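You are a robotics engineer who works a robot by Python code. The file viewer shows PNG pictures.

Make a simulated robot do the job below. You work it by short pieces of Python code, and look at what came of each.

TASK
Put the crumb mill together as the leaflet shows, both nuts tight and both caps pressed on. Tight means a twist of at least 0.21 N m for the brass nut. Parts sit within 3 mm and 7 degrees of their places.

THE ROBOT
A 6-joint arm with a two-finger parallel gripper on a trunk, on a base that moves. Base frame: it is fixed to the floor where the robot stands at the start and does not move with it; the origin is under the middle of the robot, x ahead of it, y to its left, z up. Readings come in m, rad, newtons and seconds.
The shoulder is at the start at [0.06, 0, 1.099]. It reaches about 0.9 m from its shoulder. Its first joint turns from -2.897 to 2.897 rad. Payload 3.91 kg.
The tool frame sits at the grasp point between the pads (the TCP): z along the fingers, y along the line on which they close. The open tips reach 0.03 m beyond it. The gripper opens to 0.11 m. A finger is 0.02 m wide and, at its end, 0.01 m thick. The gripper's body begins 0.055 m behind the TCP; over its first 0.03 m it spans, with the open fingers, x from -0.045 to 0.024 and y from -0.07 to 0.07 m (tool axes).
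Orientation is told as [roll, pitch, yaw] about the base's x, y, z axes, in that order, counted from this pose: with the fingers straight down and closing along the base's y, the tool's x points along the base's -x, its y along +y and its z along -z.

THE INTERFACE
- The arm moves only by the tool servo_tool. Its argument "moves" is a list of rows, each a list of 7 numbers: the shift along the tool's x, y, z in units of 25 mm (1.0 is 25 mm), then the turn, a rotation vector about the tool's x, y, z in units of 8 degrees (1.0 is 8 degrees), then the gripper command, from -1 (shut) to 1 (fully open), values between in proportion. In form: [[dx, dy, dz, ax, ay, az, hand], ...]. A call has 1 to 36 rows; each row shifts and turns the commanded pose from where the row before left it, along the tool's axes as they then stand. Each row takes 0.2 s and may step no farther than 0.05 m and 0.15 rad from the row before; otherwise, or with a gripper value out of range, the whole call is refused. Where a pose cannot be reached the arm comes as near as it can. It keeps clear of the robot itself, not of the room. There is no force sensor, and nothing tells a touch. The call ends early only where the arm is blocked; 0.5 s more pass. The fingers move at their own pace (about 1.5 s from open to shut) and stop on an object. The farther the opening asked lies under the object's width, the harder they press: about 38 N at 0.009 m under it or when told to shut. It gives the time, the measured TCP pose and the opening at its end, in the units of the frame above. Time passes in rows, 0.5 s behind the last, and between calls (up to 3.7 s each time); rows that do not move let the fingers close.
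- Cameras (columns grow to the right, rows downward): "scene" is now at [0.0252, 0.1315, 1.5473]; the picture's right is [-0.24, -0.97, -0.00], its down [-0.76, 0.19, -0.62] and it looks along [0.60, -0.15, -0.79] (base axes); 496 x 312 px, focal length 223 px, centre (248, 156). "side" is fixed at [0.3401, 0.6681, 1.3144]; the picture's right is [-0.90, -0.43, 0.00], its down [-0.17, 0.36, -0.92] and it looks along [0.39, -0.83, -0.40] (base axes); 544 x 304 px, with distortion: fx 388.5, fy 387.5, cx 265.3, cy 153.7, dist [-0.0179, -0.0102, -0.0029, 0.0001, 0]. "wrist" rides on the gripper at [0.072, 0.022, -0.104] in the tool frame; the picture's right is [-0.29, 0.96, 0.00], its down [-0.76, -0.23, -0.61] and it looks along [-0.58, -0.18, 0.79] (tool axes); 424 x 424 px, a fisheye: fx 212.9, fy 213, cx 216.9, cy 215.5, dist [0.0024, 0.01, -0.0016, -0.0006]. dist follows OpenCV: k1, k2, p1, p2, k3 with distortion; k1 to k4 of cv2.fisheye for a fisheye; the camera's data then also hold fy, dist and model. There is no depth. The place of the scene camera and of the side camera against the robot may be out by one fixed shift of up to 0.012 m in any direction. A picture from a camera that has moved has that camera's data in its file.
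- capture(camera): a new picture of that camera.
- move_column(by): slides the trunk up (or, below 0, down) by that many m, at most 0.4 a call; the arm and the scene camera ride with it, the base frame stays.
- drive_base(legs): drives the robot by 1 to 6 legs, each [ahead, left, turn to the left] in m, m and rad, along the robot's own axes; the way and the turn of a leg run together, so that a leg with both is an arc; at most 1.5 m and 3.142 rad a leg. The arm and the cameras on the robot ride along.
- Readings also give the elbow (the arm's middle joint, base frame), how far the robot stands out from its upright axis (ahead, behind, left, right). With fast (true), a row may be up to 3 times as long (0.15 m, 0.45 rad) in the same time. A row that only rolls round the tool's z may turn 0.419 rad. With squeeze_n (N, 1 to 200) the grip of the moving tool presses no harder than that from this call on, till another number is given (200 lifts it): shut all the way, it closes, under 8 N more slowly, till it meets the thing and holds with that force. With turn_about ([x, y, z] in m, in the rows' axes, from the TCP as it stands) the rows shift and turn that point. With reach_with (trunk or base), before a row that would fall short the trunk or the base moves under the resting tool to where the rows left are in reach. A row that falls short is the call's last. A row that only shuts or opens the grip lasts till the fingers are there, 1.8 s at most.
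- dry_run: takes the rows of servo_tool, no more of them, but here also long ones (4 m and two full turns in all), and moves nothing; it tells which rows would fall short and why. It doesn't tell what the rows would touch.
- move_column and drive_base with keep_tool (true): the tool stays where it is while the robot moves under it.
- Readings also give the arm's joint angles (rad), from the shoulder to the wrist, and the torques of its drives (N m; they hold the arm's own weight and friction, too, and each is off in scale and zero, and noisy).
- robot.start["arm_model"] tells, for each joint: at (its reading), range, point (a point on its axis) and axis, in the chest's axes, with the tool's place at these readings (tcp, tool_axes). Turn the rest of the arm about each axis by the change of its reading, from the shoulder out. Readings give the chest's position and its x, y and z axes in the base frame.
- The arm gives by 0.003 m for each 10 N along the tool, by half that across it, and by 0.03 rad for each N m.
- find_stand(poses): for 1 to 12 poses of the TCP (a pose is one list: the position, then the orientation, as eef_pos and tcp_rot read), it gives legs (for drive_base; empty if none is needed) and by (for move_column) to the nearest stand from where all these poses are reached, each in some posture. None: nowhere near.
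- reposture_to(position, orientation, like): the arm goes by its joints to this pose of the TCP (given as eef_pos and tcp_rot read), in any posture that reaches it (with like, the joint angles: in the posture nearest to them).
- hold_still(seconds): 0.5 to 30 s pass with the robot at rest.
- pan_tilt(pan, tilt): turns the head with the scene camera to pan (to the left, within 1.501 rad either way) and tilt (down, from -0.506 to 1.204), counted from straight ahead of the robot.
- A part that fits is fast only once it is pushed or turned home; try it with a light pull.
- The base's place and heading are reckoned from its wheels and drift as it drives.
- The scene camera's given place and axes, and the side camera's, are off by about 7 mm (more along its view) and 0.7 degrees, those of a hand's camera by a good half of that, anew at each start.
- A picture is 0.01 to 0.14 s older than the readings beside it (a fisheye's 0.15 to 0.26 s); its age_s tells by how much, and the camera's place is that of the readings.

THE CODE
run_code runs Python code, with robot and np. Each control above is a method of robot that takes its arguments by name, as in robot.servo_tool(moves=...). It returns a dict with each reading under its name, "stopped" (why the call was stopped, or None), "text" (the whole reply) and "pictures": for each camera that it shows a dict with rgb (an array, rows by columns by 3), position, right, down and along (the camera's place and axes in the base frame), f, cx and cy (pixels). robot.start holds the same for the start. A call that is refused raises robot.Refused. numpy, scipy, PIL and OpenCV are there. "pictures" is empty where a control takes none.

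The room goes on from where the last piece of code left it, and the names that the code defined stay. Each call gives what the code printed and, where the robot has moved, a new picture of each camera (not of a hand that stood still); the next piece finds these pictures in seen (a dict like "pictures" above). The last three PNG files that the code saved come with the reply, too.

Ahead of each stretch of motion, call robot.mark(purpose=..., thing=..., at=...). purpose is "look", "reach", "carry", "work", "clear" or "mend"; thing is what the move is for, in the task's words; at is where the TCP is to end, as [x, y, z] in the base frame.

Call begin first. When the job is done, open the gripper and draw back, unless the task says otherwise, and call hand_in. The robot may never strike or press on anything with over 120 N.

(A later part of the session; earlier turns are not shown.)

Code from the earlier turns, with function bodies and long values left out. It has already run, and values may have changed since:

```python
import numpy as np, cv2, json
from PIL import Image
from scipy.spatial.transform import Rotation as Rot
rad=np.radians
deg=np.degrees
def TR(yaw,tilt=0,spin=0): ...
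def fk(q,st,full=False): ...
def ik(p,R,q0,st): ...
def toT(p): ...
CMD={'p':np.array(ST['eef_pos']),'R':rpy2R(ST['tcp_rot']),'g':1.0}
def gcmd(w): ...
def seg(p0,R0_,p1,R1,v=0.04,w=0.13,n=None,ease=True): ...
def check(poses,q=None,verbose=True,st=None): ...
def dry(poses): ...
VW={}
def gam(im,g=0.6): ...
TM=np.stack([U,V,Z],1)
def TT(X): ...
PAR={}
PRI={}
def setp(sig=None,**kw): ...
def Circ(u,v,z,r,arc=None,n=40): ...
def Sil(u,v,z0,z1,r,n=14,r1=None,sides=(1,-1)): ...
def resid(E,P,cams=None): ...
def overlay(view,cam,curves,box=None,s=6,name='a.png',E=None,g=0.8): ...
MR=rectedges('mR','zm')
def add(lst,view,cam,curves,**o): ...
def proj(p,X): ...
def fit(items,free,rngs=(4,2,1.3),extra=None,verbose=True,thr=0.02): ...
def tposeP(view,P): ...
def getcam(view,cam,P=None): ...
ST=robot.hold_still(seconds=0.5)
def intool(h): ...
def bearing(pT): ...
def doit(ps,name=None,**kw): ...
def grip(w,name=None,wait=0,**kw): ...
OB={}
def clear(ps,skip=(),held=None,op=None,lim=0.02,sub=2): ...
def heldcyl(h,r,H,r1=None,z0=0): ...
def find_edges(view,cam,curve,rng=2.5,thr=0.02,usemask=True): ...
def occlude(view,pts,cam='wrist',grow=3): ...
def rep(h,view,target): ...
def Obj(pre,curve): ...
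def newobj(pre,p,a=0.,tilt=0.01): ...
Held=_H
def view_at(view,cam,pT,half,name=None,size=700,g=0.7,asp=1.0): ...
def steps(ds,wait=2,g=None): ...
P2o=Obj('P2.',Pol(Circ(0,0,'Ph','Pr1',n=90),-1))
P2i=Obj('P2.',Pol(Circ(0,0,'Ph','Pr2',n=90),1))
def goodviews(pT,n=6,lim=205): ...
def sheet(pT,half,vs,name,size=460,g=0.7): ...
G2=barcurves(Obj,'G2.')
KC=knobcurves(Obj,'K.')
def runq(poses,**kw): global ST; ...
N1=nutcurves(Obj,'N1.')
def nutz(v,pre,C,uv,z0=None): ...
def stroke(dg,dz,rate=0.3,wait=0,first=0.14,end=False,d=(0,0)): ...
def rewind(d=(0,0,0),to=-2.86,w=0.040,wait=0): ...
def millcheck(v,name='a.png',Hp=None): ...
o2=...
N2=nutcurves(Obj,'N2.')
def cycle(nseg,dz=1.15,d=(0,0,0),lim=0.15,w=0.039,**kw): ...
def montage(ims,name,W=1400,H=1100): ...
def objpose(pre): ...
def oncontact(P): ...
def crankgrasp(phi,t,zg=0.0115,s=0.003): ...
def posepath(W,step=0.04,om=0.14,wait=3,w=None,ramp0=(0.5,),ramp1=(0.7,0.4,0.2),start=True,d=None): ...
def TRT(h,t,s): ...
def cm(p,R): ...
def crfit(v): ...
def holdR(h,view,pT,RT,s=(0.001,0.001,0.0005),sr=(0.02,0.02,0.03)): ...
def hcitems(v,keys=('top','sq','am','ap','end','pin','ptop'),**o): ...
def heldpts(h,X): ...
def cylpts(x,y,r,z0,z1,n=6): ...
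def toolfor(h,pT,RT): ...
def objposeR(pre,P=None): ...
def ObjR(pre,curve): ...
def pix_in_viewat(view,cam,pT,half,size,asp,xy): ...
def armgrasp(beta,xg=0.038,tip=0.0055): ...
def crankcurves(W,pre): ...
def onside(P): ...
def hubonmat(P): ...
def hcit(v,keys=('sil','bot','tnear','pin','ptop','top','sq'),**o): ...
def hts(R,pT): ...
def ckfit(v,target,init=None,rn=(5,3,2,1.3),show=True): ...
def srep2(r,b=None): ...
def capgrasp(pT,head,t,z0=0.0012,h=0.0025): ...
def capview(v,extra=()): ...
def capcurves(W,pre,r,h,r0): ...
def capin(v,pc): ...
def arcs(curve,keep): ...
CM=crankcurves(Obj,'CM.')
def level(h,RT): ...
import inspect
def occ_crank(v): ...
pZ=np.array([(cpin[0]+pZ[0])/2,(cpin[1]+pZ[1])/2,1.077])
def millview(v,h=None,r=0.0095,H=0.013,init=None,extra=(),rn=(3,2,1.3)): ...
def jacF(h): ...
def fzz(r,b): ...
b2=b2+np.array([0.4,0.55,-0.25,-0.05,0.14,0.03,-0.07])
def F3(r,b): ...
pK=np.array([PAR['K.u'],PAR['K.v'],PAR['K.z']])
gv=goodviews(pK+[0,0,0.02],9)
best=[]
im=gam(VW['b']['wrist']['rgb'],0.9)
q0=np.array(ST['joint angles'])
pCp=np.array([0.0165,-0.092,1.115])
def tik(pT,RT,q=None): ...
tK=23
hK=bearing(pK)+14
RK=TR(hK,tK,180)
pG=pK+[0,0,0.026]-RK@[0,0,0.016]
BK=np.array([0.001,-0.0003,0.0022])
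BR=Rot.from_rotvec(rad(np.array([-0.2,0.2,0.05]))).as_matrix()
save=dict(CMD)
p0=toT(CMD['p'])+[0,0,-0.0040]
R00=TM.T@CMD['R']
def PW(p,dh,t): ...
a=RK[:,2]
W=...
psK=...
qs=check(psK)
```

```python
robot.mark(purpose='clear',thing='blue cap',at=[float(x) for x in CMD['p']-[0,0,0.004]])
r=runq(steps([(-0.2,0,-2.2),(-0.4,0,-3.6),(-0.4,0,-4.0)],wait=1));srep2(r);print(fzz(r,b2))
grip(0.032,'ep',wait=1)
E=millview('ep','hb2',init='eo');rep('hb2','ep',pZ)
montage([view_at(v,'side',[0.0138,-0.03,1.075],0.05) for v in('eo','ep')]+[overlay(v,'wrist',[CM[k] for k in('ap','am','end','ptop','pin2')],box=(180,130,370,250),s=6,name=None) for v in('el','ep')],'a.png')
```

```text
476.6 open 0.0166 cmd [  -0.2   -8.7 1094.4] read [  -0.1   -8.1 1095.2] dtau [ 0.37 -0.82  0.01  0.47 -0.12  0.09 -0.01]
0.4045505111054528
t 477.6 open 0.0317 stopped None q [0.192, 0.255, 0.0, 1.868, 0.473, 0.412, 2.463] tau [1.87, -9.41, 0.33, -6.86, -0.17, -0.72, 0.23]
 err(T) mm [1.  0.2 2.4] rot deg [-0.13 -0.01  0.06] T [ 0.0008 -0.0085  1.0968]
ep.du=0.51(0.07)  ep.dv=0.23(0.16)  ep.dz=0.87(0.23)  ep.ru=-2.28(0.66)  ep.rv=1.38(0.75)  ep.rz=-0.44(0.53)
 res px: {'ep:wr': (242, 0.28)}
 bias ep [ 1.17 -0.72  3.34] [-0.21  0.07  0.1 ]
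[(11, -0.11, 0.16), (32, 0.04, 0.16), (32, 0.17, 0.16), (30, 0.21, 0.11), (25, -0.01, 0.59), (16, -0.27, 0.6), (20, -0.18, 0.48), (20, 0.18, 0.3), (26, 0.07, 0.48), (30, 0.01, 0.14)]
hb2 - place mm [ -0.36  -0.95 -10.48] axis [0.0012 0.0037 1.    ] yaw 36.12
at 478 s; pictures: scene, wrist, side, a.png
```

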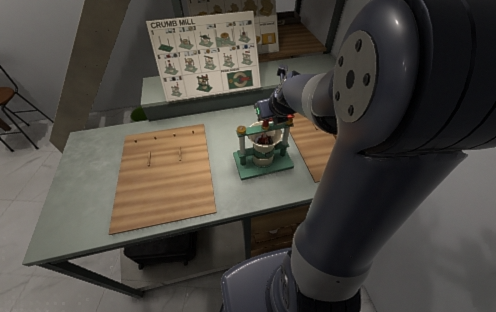

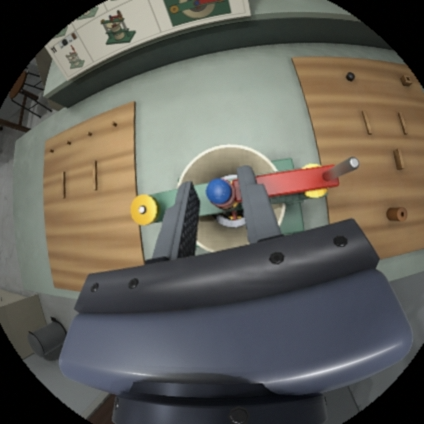

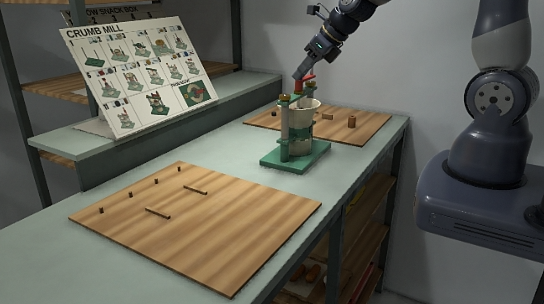

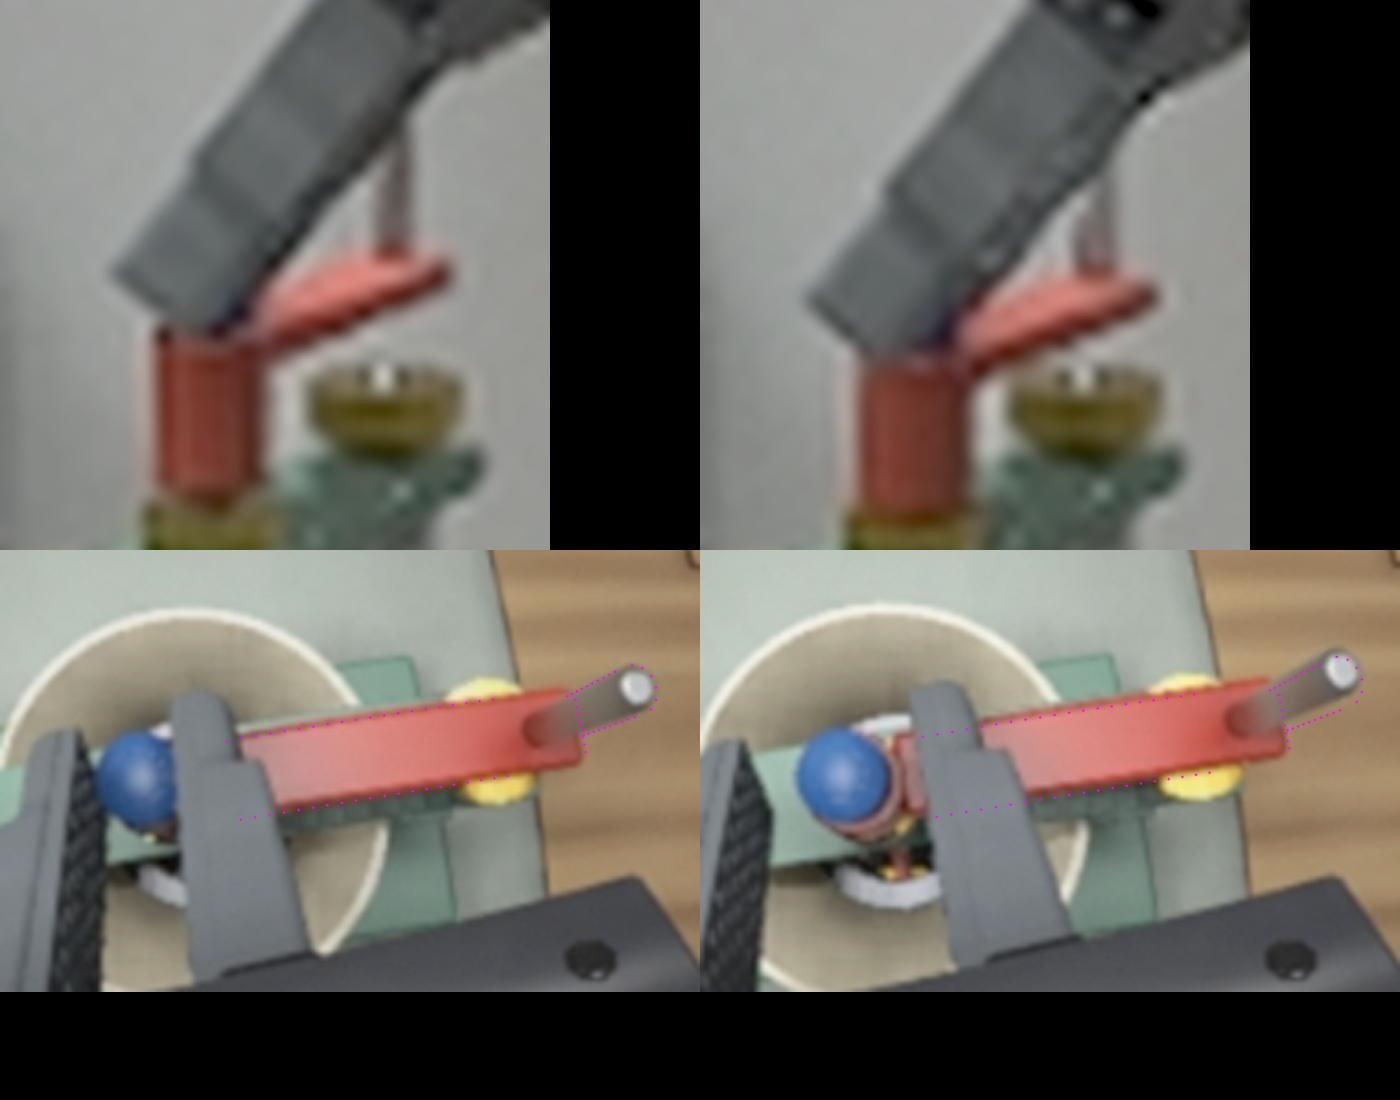

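```python
p0=toT(CMD['p']);W[0]=(p0+[-0.003,0,0.012],TM.T@CMD['R'])
psK=posepath(W,step=[0.012,0.02,0.035,0.045,0.045,0.045,0.03,0.02,0.015],w=[0.032,0.032,0.032,0.046,0.046,0.046,0.046,0.046,0.046],wait=3)
clear(psK,lim=0.03)
robot.mark(purpose='reach',thing='wooden knob',at=[float(x) for x in psK[-1][0]])
doit(psK,'eq')
v='eq';E=capview(v,[MR['near']]+[KC['top'],KC['hole']])
p,R=tposeP(v,PAR);print('knob axis pt in tool',(R.T@(pK+[0,0,0.026]-p)*1000).round(2),'tool y',R[:,1].round(4))
overlay(v,'wrist',list(KC.values())+list(MR.values()),box=(100,60,360,290),s=5,name='a.png',E=E);
view_at(v,'side',[0.0138,-0.03,1.075],0.06,'b.png');
```

```text
clear mm: {'fing-carm': (4.7, 0), 'fing-hub': (6.1, 0), 'fing-bcap': (6.3, 0), 'fing-knob': (10.1, 15), 'fing-shaft': (10.7, 0), 'fing-table': (11.5, 15), 'fing-cpin': (29.0, 3)}
t 482.1 open 0.0455 stopped None q [0.747, 0.876, 0.0, 1.564, 0.356, 0.337, 2.536] tau [1.58, -18.16, 0.26, -4.36, -0.32, -0.62, 0.24]
 err(T) mm [-0.2 -2.3  2.2] rot deg [ 0.07  0.23 -0.04] T [-0.0488 -0.3038  0.8891]
eq.du=1.14(0.09)  eq.dv=-1.03(0.09)  eq.dz=-0.29(0.15)  eq.ru=3.43(0.94)  eq.rv=1.18(1.75)  eq.rz=-4.67(1.33)
 res px: {'eq:wr': (95, 0.39)}
 bias eq [ 1.76 -2.79  4.03] [ 0.19  0.27 -0.34]
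knob axis pt in tool [-2.3  -1.83 17.  ] tool y [-0.4472 -0.8944 -0.0056]
at 482 s; pictures: scene, wrist, side, a.png, b.png
```

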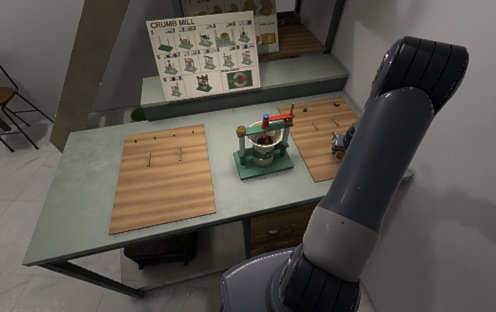

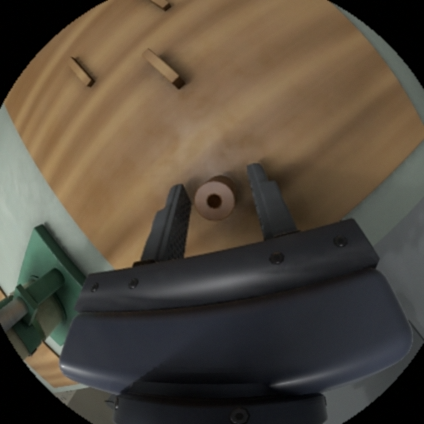

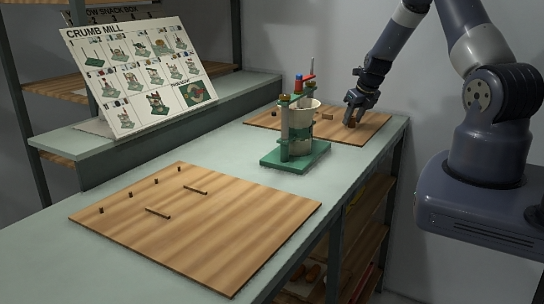

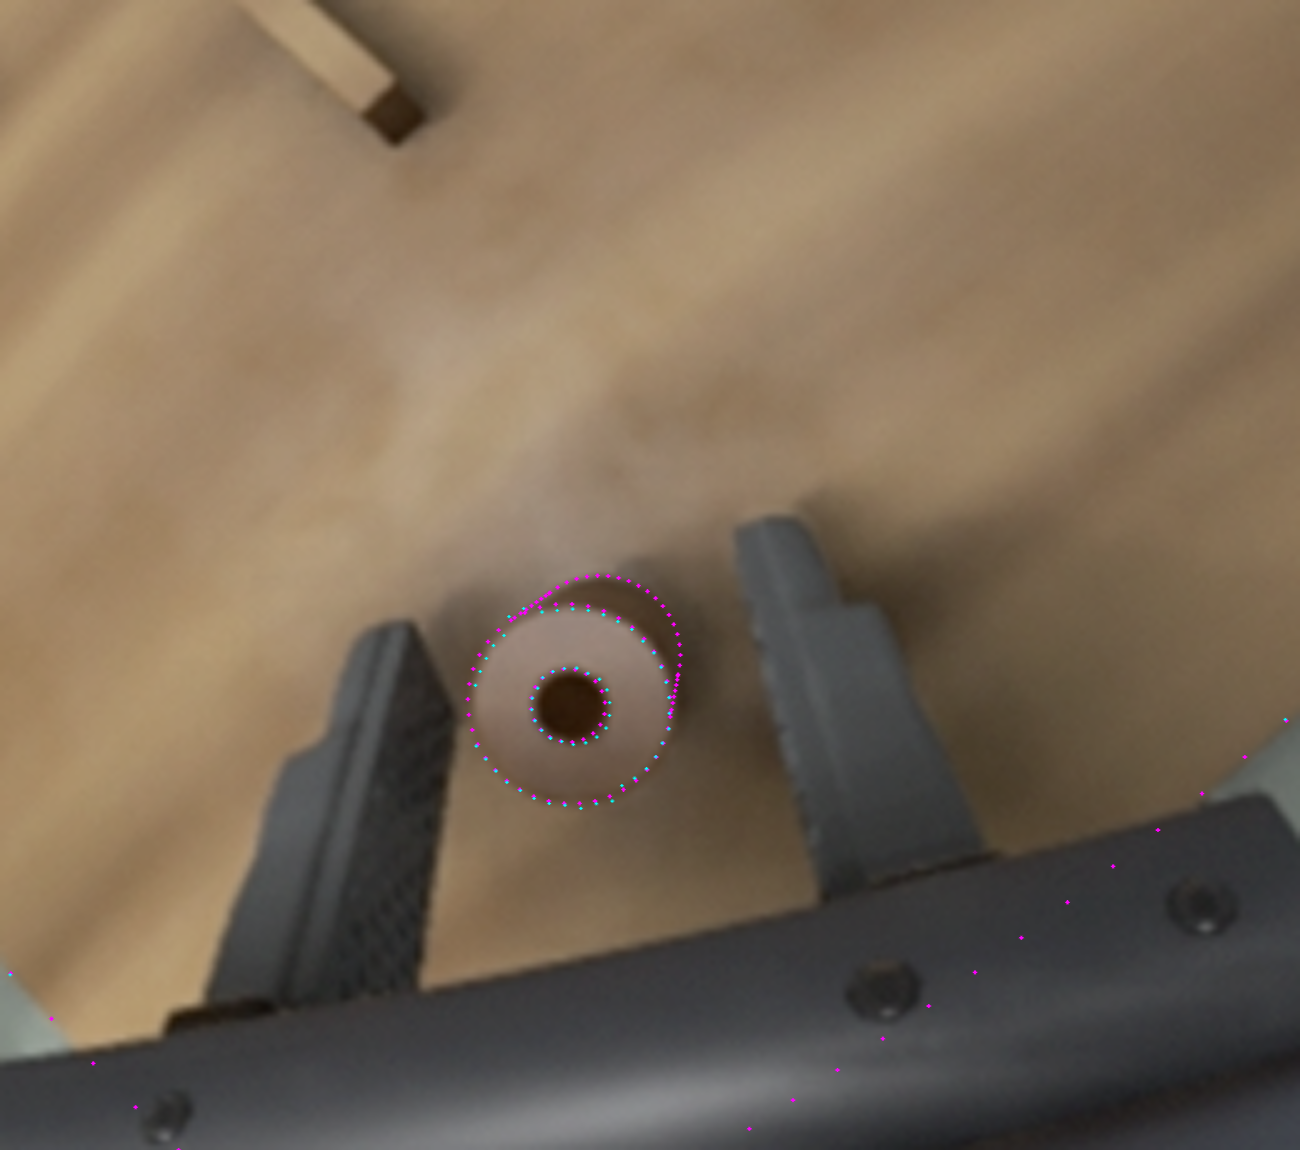

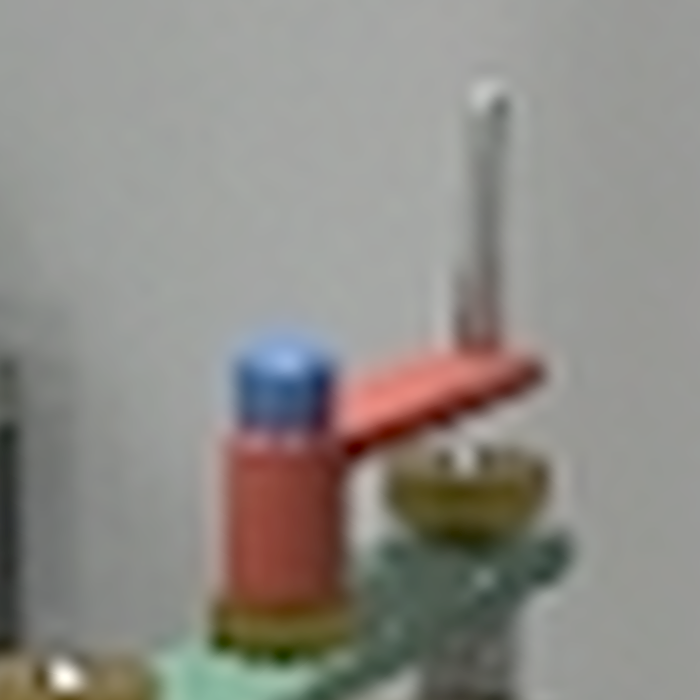

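```python
dT=R@np.array([-1.5,-0.9,2.0]);print(dT)
ps=steps([dT],wait=0,g=gcmd(0.036));ps+=[(ps[-1][0],ps[-1][1],-1.0)]*3
robot.mark(purpose='reach',thing='wooden knob',at=[float(x) for x in ps[-1][0]])
doit(ps,'er')
v='er';E=capview(v,[MR['near']])
p,R=tposeP(v,PAR);print('knob axis pt in tool',(R.T@(pK+[0,0,0.026]-p)*1000).round(2),'tool y',R[:,1].round(4))
overlay(v,'wrist',list(KC.values())+list(MR.values()),box=(160,140,290,260),s=9,name='a.png',E=E);
```

```text
[-0.1363  1.0896 -2.4196]
t 483.2 open 0.0248 stopped None q [0.745, 0.883, 0.0, 1.562, 0.356, 0.332, 2.538] tau [1.95, -18.01, 0.09, -4.65, -0.24, -0.56, 0.23]
 err(T) mm [ 1.6 -2.3  3.7] rot deg [ 0.13  0.32 -0.04] T [-0.0471 -0.3027  0.8882]
er.du=0.23(0.34)  er.dv=-0.22(0.58)  er.dz=0.65(0.22)  er.ru=-1.12(2.64)  er.rv=-0.09(2.02)  er.rz=-2.09(1.85)
 res px: {'er:wr': (36, 0.15)}
 bias er [ 1.77 -1.12  3.16] [ 0.04  0.22 -0.21]
knob axis pt in tool [ 0.19  0.54 14.48] tool y [-0.4452 -0.8954 -0.0036]
at 483 s; pictures: scene, wrist, side, a.png
```

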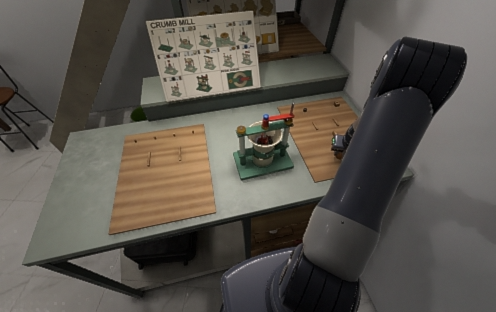

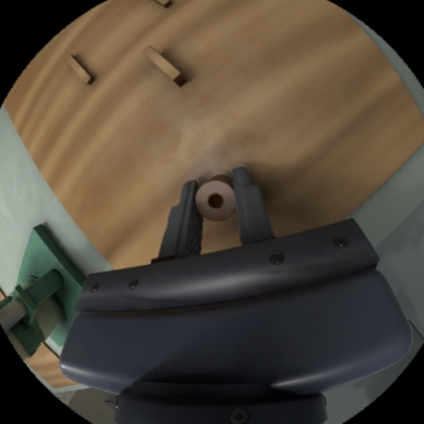

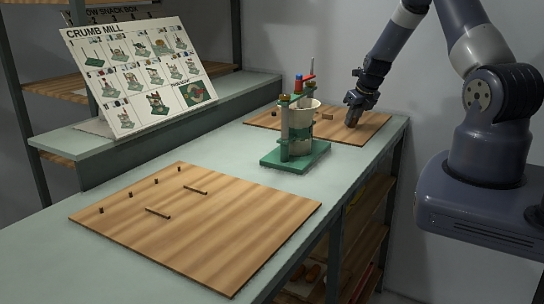

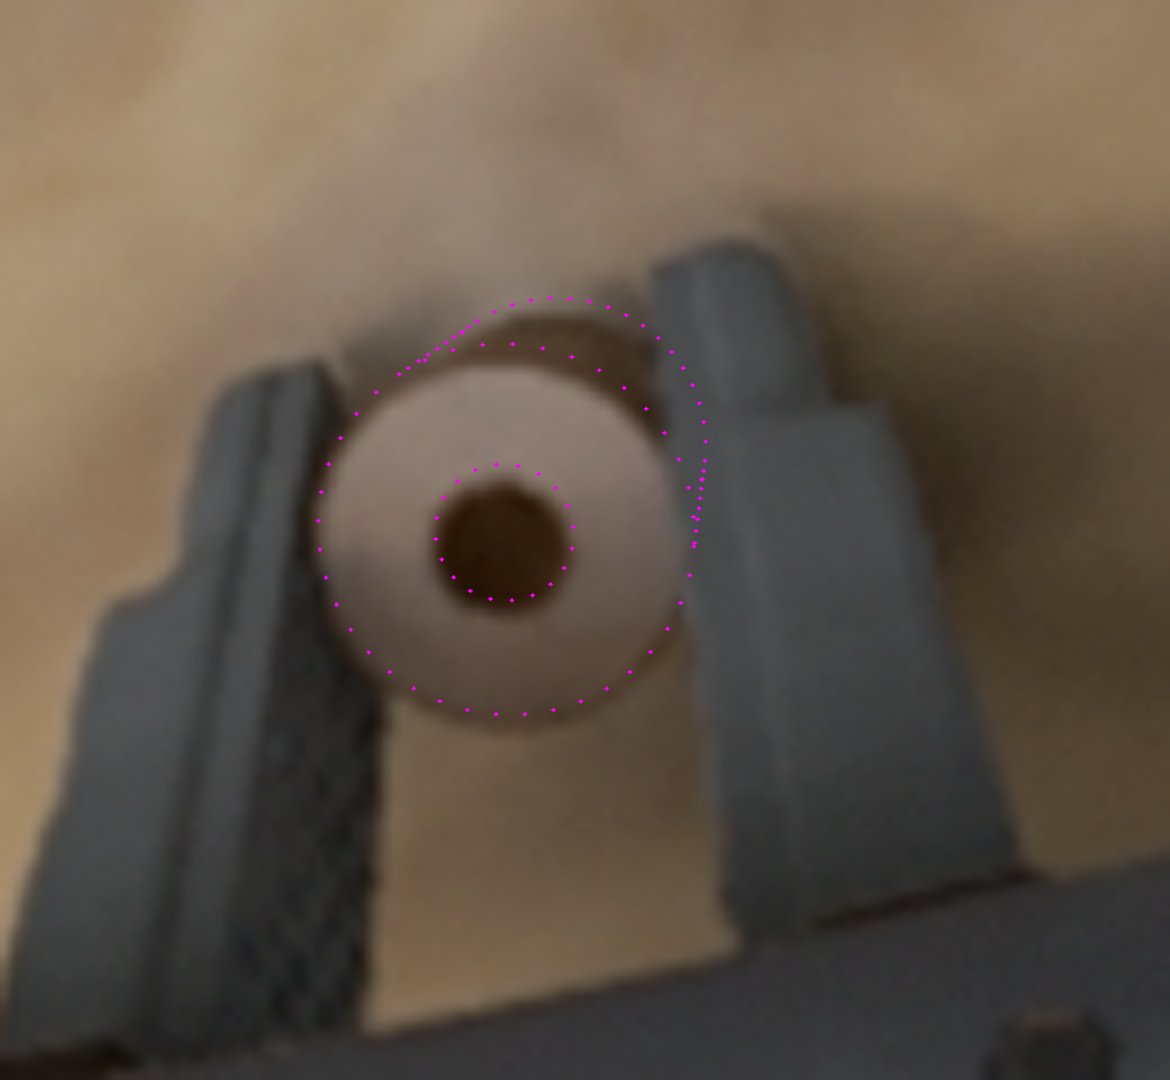

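```python
kk=holdR('hk','er',pK,np.eye(3),s=(0.002,0.002,0.0006),sr=(0.004,0.004,0.001))
HK=dict(top=Held('hk',Circ(0,0,0.0380,'Kr',n=60)),hole=Held('hk',Circ(0,0,0.0400,'Ki',n=30)),bot=Held('hk',Circ(0,0,0.0005,'Kr','near',n=40)),sil=Held('hk',Sil(0,0,0.004,0.034,'Kr',8)))
it=[];add(it,'er','wrist',[HK['top'],HK['hole'],HK['bot']],thr=0.008)
E=fit(it,kk,rngs=(3,2,1.2));print(intool('hk')[0]*1000,[(len(r),round(float(np.median(r)),2),round(float(np.std(r)),2)) for r in resid(E,PAR)])
overlay('er','wrist',list(HK.values()),box=(180,160,260,235),s=14,name='a.png',E=E);
# crank now
kc=newobj('CN.',[PAR['CM.u'],PAR['CM.v'],PAR['CM.z']],PAR['CM.a'],0.02)
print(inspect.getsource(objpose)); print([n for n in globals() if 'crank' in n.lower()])
```

```text
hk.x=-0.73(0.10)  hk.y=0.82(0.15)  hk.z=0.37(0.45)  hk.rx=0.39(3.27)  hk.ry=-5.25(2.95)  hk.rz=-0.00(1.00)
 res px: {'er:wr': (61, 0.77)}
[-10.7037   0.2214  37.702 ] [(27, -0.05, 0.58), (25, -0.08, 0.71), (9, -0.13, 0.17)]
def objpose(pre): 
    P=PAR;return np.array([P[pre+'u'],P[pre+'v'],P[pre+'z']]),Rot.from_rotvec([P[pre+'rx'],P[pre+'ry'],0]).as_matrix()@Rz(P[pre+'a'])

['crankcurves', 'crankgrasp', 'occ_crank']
at 483 s; pictures: a.png
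```

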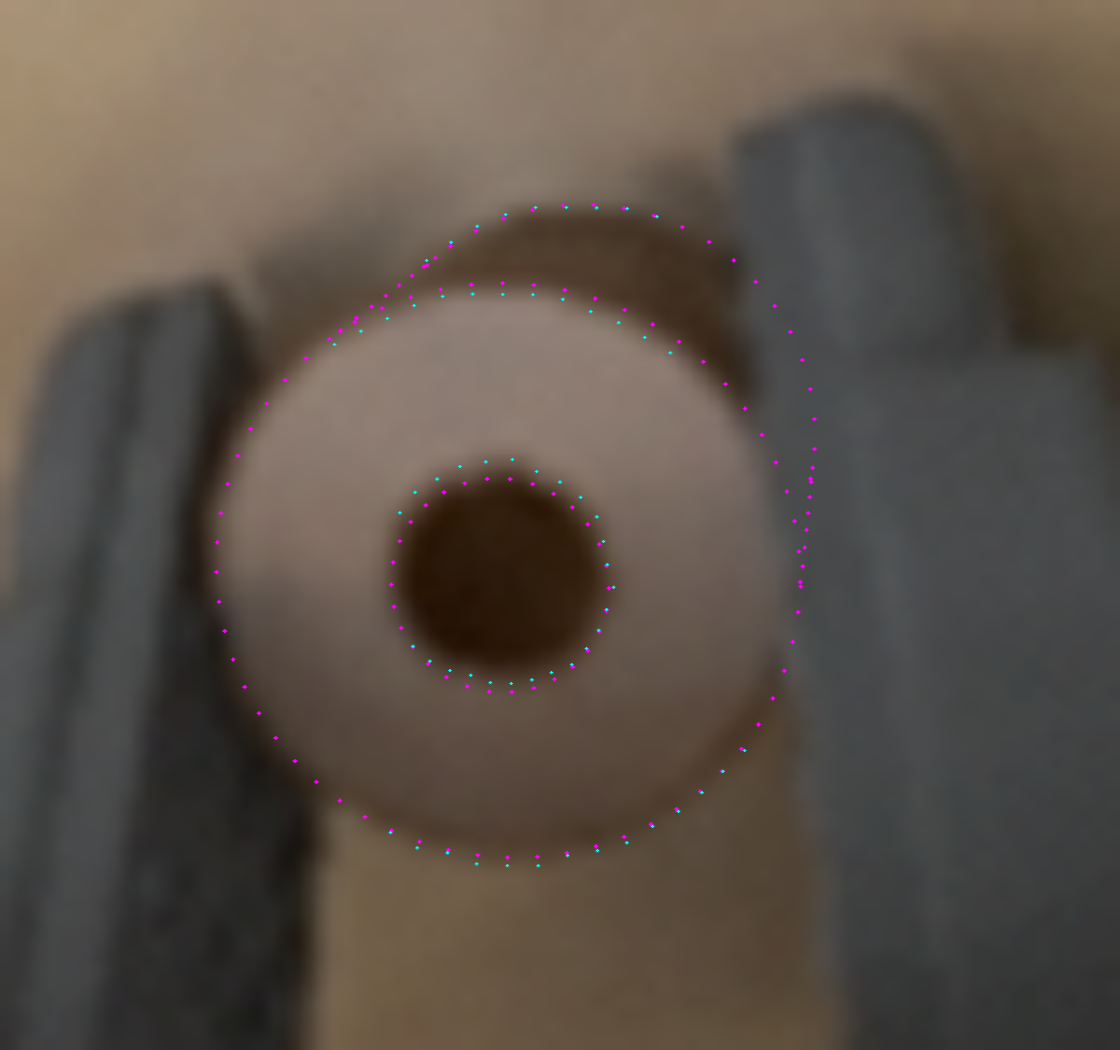

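```python
setp(0.0006,k_lit=0.0123,k_hi=0.0047)
HK=dict(lit=Held('hk',Circ(0,0,0.0382,'k_lit',(-26-50,-26+28),n=30)),out=Held('hk',Circ(0,0,0.0376,'Kr',(154-25,154+62),n=30)),hole=Held('hk',Circ(0,0,0.0393,'k_hi',n=30)),bot=Held('hk',Circ(0,0,0.0005,'Kr',(-26-28,-26+25),n=20)))
for k in('hk.rx','hk.ry'): PAR[k]=0;PRI[k]=(0,0.003)
it=[];add(it,'er','wrist',list(HK.values()),thr=0.006)
E=fit(it,kk+['k_lit','k_hi'],rngs=(2,1.5,1.2));print(intool('hk')[0]*1000,[(len(r),round(float(np.median(r)),2),round(float(np.std(r)),2)) for r in resid(E,PAR) if len(r)])
o1=overlay('er','wrist',list(HK.values()),box=(180,160,260,235),s=14,name=None,E=E);
CN=crankcurves(Obj,'CN.');print(CN.keys())
for k in('u','v','z'): PRI['CN.'+k]=(PAR['CN.'+k],0.002 if k!='z' else 0.0003)
PAR['CN.u']=0.0135;PAR['CN.v']=-0.0068;PAR['CN.a']=PAR['CM.a']+0.01
VW['ep'].pop('occ_wrist',None)
it=[];add(it,'ep','wrist',[CN[k] for k in('ap','am','pin2','ptop')],thr=0.015)
add(it,'eq','side',[CN['sil']],thr=0.01,w=0.2)
E=fit(it[:-1],kc,rngs=(3,2,1.3));print([(len(r),round(float(np.median(r)),2),round(float(np.std(r)),2)) for r in resid(E,PAR) if len(r)])
p,R=objpose('CN.');print('pin top',p+R@[PAR['c_p'],0,0.0765],'foot',p+R@[PAR['c_p'],0,0.028],'axis',R[:,2],'yaw',deg(PAR['CN.a']))
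o2=overlay('ep','wrist',[CN[k] for k in('ap','am','pin2','ptop','end','top')],box=(200,140,370,230),s=8,name=None,E=E)
Image.fromarray(o1).save('a.png');Image.fromarray(o2).save('b.png')
```

```text
hk.x=-0.73(0.08)  hk.y=0.66(0.14)  hk.z=1.35(0.44)  hk.rx=0.99(2.71)  hk.ry=-1.36(2.48)  hk.rz=-0.00(1.00)  k_lit=12.28(0.10)  k_hi=4.81(0.08)
 res px: {'er:wr': (59, 0.32)}
[-10.2634   0.3596  36.8337] [(13, 0.01, 0.14), (11, -0.4, 0.2), (25, 0.05, 0.49), (10, -0.08, 0.18)]
dict_keys(['top', 'bot', 'sil', 'sq', 'ap', 'am', 'bp', 'bm', 'end', 'end2', 'pin', 'ptop', 'tnear'])
Traceback (most recent call last):
  File "code288", line 11, in <module>
    it=[];add(it,'ep','wrist',[CN[k] for k in('ap','am','pin2','ptop')],thr=0.015)
                               ~~^^^
KeyError: 'pin2'
at 483 s; pictures: none, as the robot has not moved
```

```python
CN['pin2']=Obj('CN.',Sil('c_p',0,0.034,0.072,'c_q',16))
it=[];add(it,'ep','wrist',[CN[k] for k in('ap','am','pin2','ptop')],thr=0.015)
E=fit(it,kc,rngs=(3,2,1.3));print([(len(r),round(float(np.median(r)),2),round(float(np.std(r)),2)) for r in resid(E,PAR) if len(r)])
p,R=objpose('CN.');print('pin top',p+R@[PAR['c_p'],0,0.0765],'foot',p+R@[PAR['c_p'],0,0.028],'axis',R[:,2],'yaw',deg(PAR['CN.a']))
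o2=overlay('ep','wrist',[CN[k] for k in('ap','am','pin2','ptop','end','top')],box=(200,140,370,230),s=8,name=None,E=E)
Image.fromarray(o1).save('a.png');Image.fromarray(o2).save('b.png')
overlay('eq','side',[CN[k] for k in('ap','bp','pin2','ptop','sil')],name='c.png');
```

```text
CN.u=15.99(0.30)  CN.v=-4.92(0.32)  CN.z=1038.61(0.29)  CN.a=-1570.15(5.72)  CN.rx=31.67(11.15)  CN.ry=-3.82(4.22)
 res px: {'ep:wr': (56, 0.35)}
[(11, -0.18, 0.34), (8, 0.37, 0.33), (31, -0.24, 0.43), (6, 0.02, 0.73)]
pin top [ 0.0158 -0.0923  1.1124] foot [ 0.0159 -0.0907  1.0639] axis [-0.0038 -0.0317  0.9995] yaw -89.96293818552213
at 483 s; pictures: a.png, b.png, c.png
```

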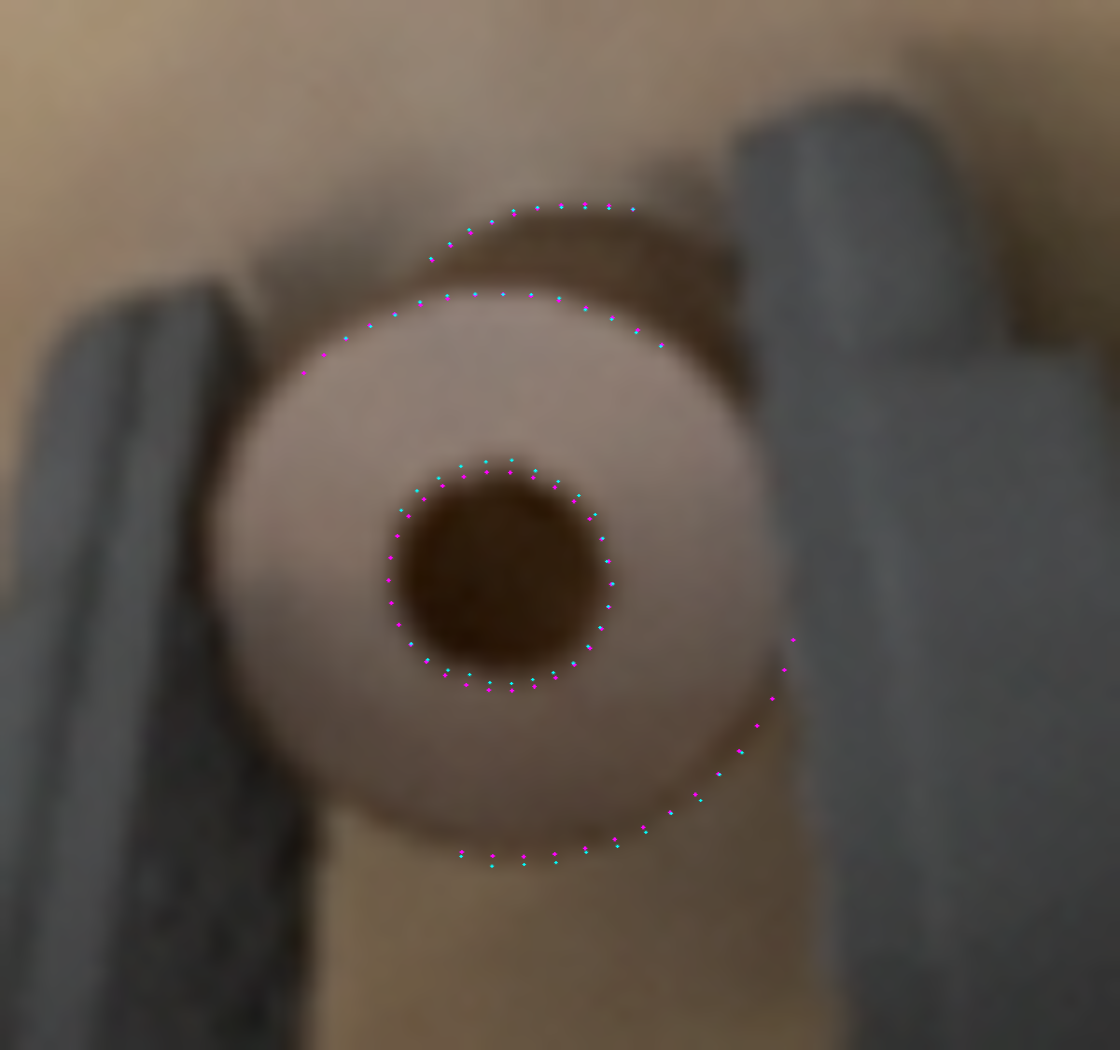

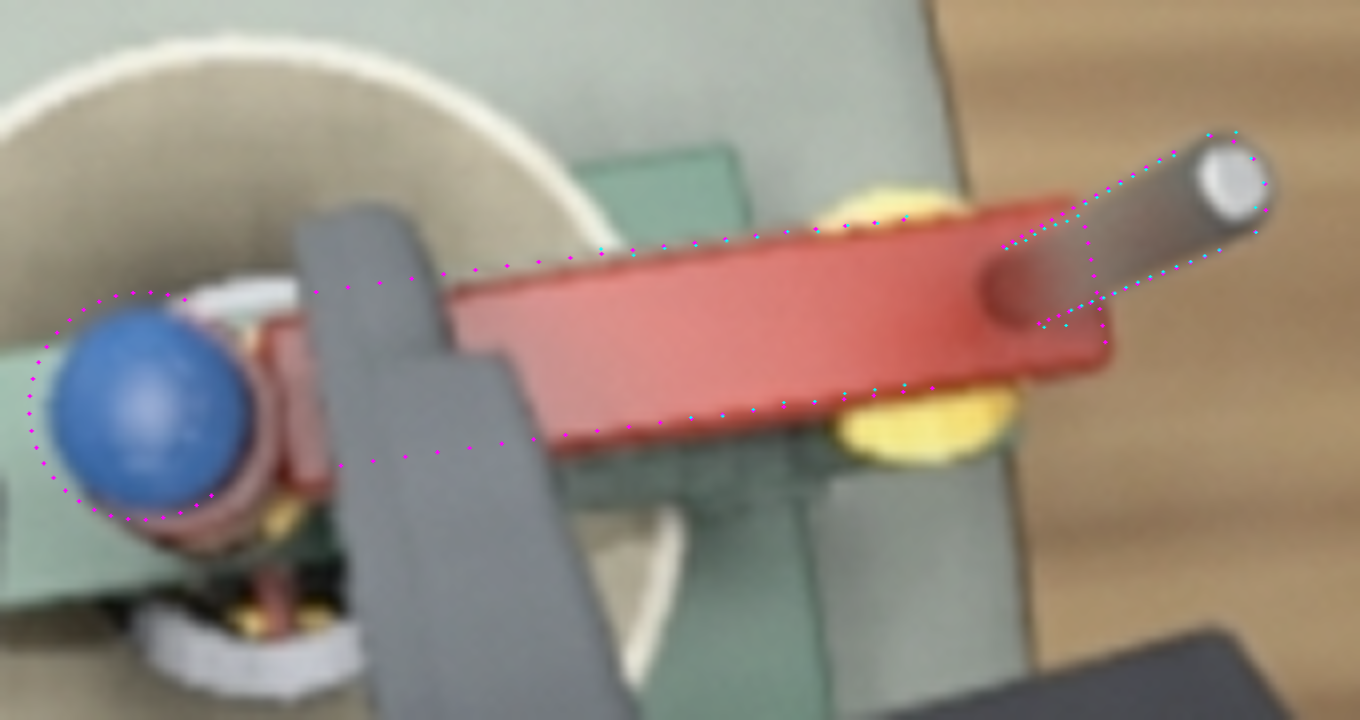

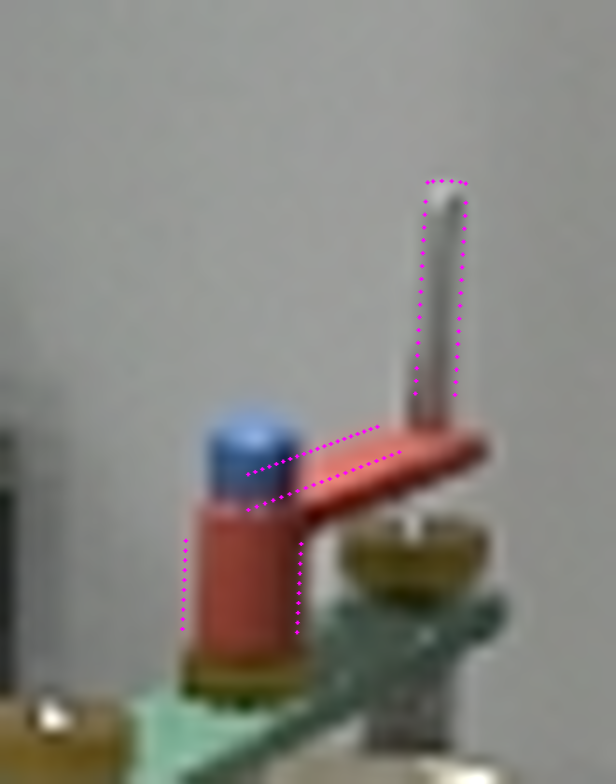

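```python
pP=np.array([0.0158,-0.0924,1.114]);aP=np.array([-0.004,-0.02,1.]);aP/=np.linalg.norm(aP)
def toaxis(h,RT,ax):
    a=(RT@intool(h)[1])[:,2];c=np.cross(a,ax);return Rot.from_rotvec(c/np.linalg.norm(c)*np.arcsin(np.linalg.norm(c))).as_matrix()@RT
hP=bearing(pP)+14;RP=toaxis('hk',TR(hP,tK,180),aP);dP=np.array([np.cos(rad(hP)),np.sin(rad(hP)),0]);print(hP,hts(RP,pP))
BM=np.array([0.0012,-0.0003,0.003]);BRm=Rot.from_rotvec(rad(np.array([-0.25,0.22,0.08]))).as_matrix()
po=intool('hk')[0]
def OW(p,R,b=BM): return (np.array(p)-R@po-b,BRm.T@R)
p0=toT(CMD['p']);R00=TM.T@CMD['R']
def mid(p): p=np.array(p);return OW(p,TR(bearing(p)+14,tK,180))
hov=pP-dP*0.021+[0,0,0.008]
W=[(p0+[0,0,0.02],R00),mid([-0.044,-0.29,0.93]),mid([-0.044,-0.25,1.02]),mid([-0.035,-0.19,1.10]),mid([-0.02,-0.135,1.128]),OW(hov,RP)]
ps=posepath(W,step=[0.015,0.03,0.045,0.045,0.045,0.035,0.022],wait=3)
HKp=heldcyl('hk',0.013,0.04)
qs=check(ps);clear(ps,held=HKp,op=0.025,lim=0.03);dry(ps)
```

```text
-2.074338587511452 [np.float64(16.95598453956801), np.float64(23.04860200929263), np.float64(176.73817403593844)]
rows 16 worst ik err 0.0000 q end [0.36 0.27 0.   1.55 0.18 0.95 2.75] min [0.36 0.26 0.   1.55 0.15 0.34 2.54] max [0.74 0.87 0.   1.61 0.36 0.95 2.79] max dq 0.1
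 clear mm: {'fing-knob': (-1.8, 1), 'held-knob': (-1.1, 1), 'held-table': (7.0, 0), 'held-cpin': (7.3, 13), 'fing-table': (13.3, 0), 'fing-cpin': (21.4, 12)}
every row is in reach
at 483 s; pictures: scene, wrist, side
```

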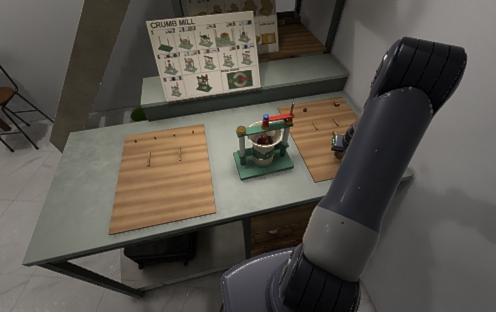

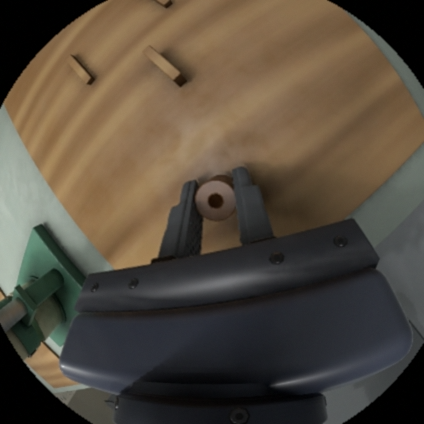

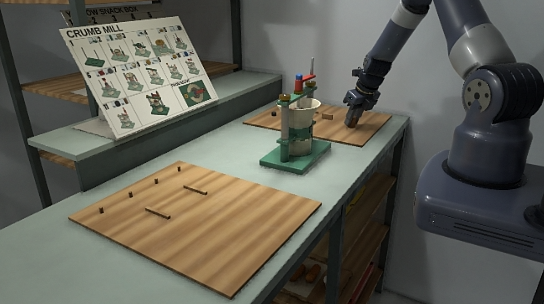

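```python
OB.pop('knob',None)
robot.mark(purpose='carry',thing='wooden knob',at=[float(x) for x in ps[-1][0]])
doit(ps,'es')
v='es'
def occ_crank(v):
    p,R=objpose('CN.');X=np.array([[x,y,z] for x in(-0.011,0.096) for y in(-0.0088,0.0088) for z in(0.02,0.029)]);occlude(v,p+X@R.T)
    X=np.array([[x,y,z] for x in(0.081,0.089) for y in(-0.004,0.004) for z in(0.028,0.077)]);occlude(v,p+X@R.T)
    X=np.array([[x,y,z] for x in(-0.011,0.011) for y in(-0.011,0.011) for z in(0.0,0.041)]);occlude(v,p+X@R.T)
E=millview(v,'hk',0.013,0.04,rn=(4,3,2,1.3));rep('hk',v,pP)
print([(len(r),round(float(np.median(r)),2),round(float(np.std(r)),2)) for r in resid([dict(find_edges(v,'wrist',c,1.5,0.006),w=1) for c in HK.values()],PAR) if len(r)])
overlay(v,'wrist',[N1['top'],N2['top'],P2o,P2i,G2['sidept'],G2['sidemt'],MR['left']]+[CN[k] for k in('ap','am','end','top')]+list(HK.values()),box=(60,110,290,270),s=6,name='a.png',E=E);
overlay(v,'wrist',list(HK.values())+[Circ(pP[0],pP[1],pP[2],0.0027,n=16)],box=(180,140,260,225),s=12,name='b.png');
view_at(v,'side',pP,0.05,'c.png');
```

```text
t 486.5 open 0.0248 stopped None q [0.358, 0.271, 0.0, 1.545, 0.182, 0.956, 2.751] tau [2.01, -10.95, 0.08, -7.83, -0.22, -0.61, 0.24]
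 err(T) mm [ 0.2 -0.2  1.4] rot deg [-0.03  0.19 -0.2 ] T [-0.0111 -0.0918  1.1583]
es.du=1.02(0.18)  es.dv=-0.60(0.29)  es.dz=2.58(0.31)  es.ru=-4.20(0.85)  es.rv=4.06(0.83)  es.rz=0.55(0.67)
 res px: {'es:wr': (266, 0.26)}
 bias es [ 2.08 -1.34  5.67] [-0.22  0.29 -0.15]
[(1, -0.1, 0.0), (40, -0.1, 0.31), (40, -0.03, 0.2), (39, 0.2, 0.21), (15, 0.22, 0.48), (17, -0.28, 0.28), (29, 0.1, 0.24), (30, -0.22, 0.3), (25, 0.11, 0.33), (30, 0.06, 0.11)]
hk - place mm [-20.15  -0.28  10.66] axis [-0.0028 -0.0205  0.9998] yaw 24.13
[(13, -0.09, 0.15), (11, -0.23, 0.21), (25, 0.23, 0.5), (10, 0.11, 0.36)]
at 487 s; pictures: scene, wrist, side, a.png, b.png, c.png
```

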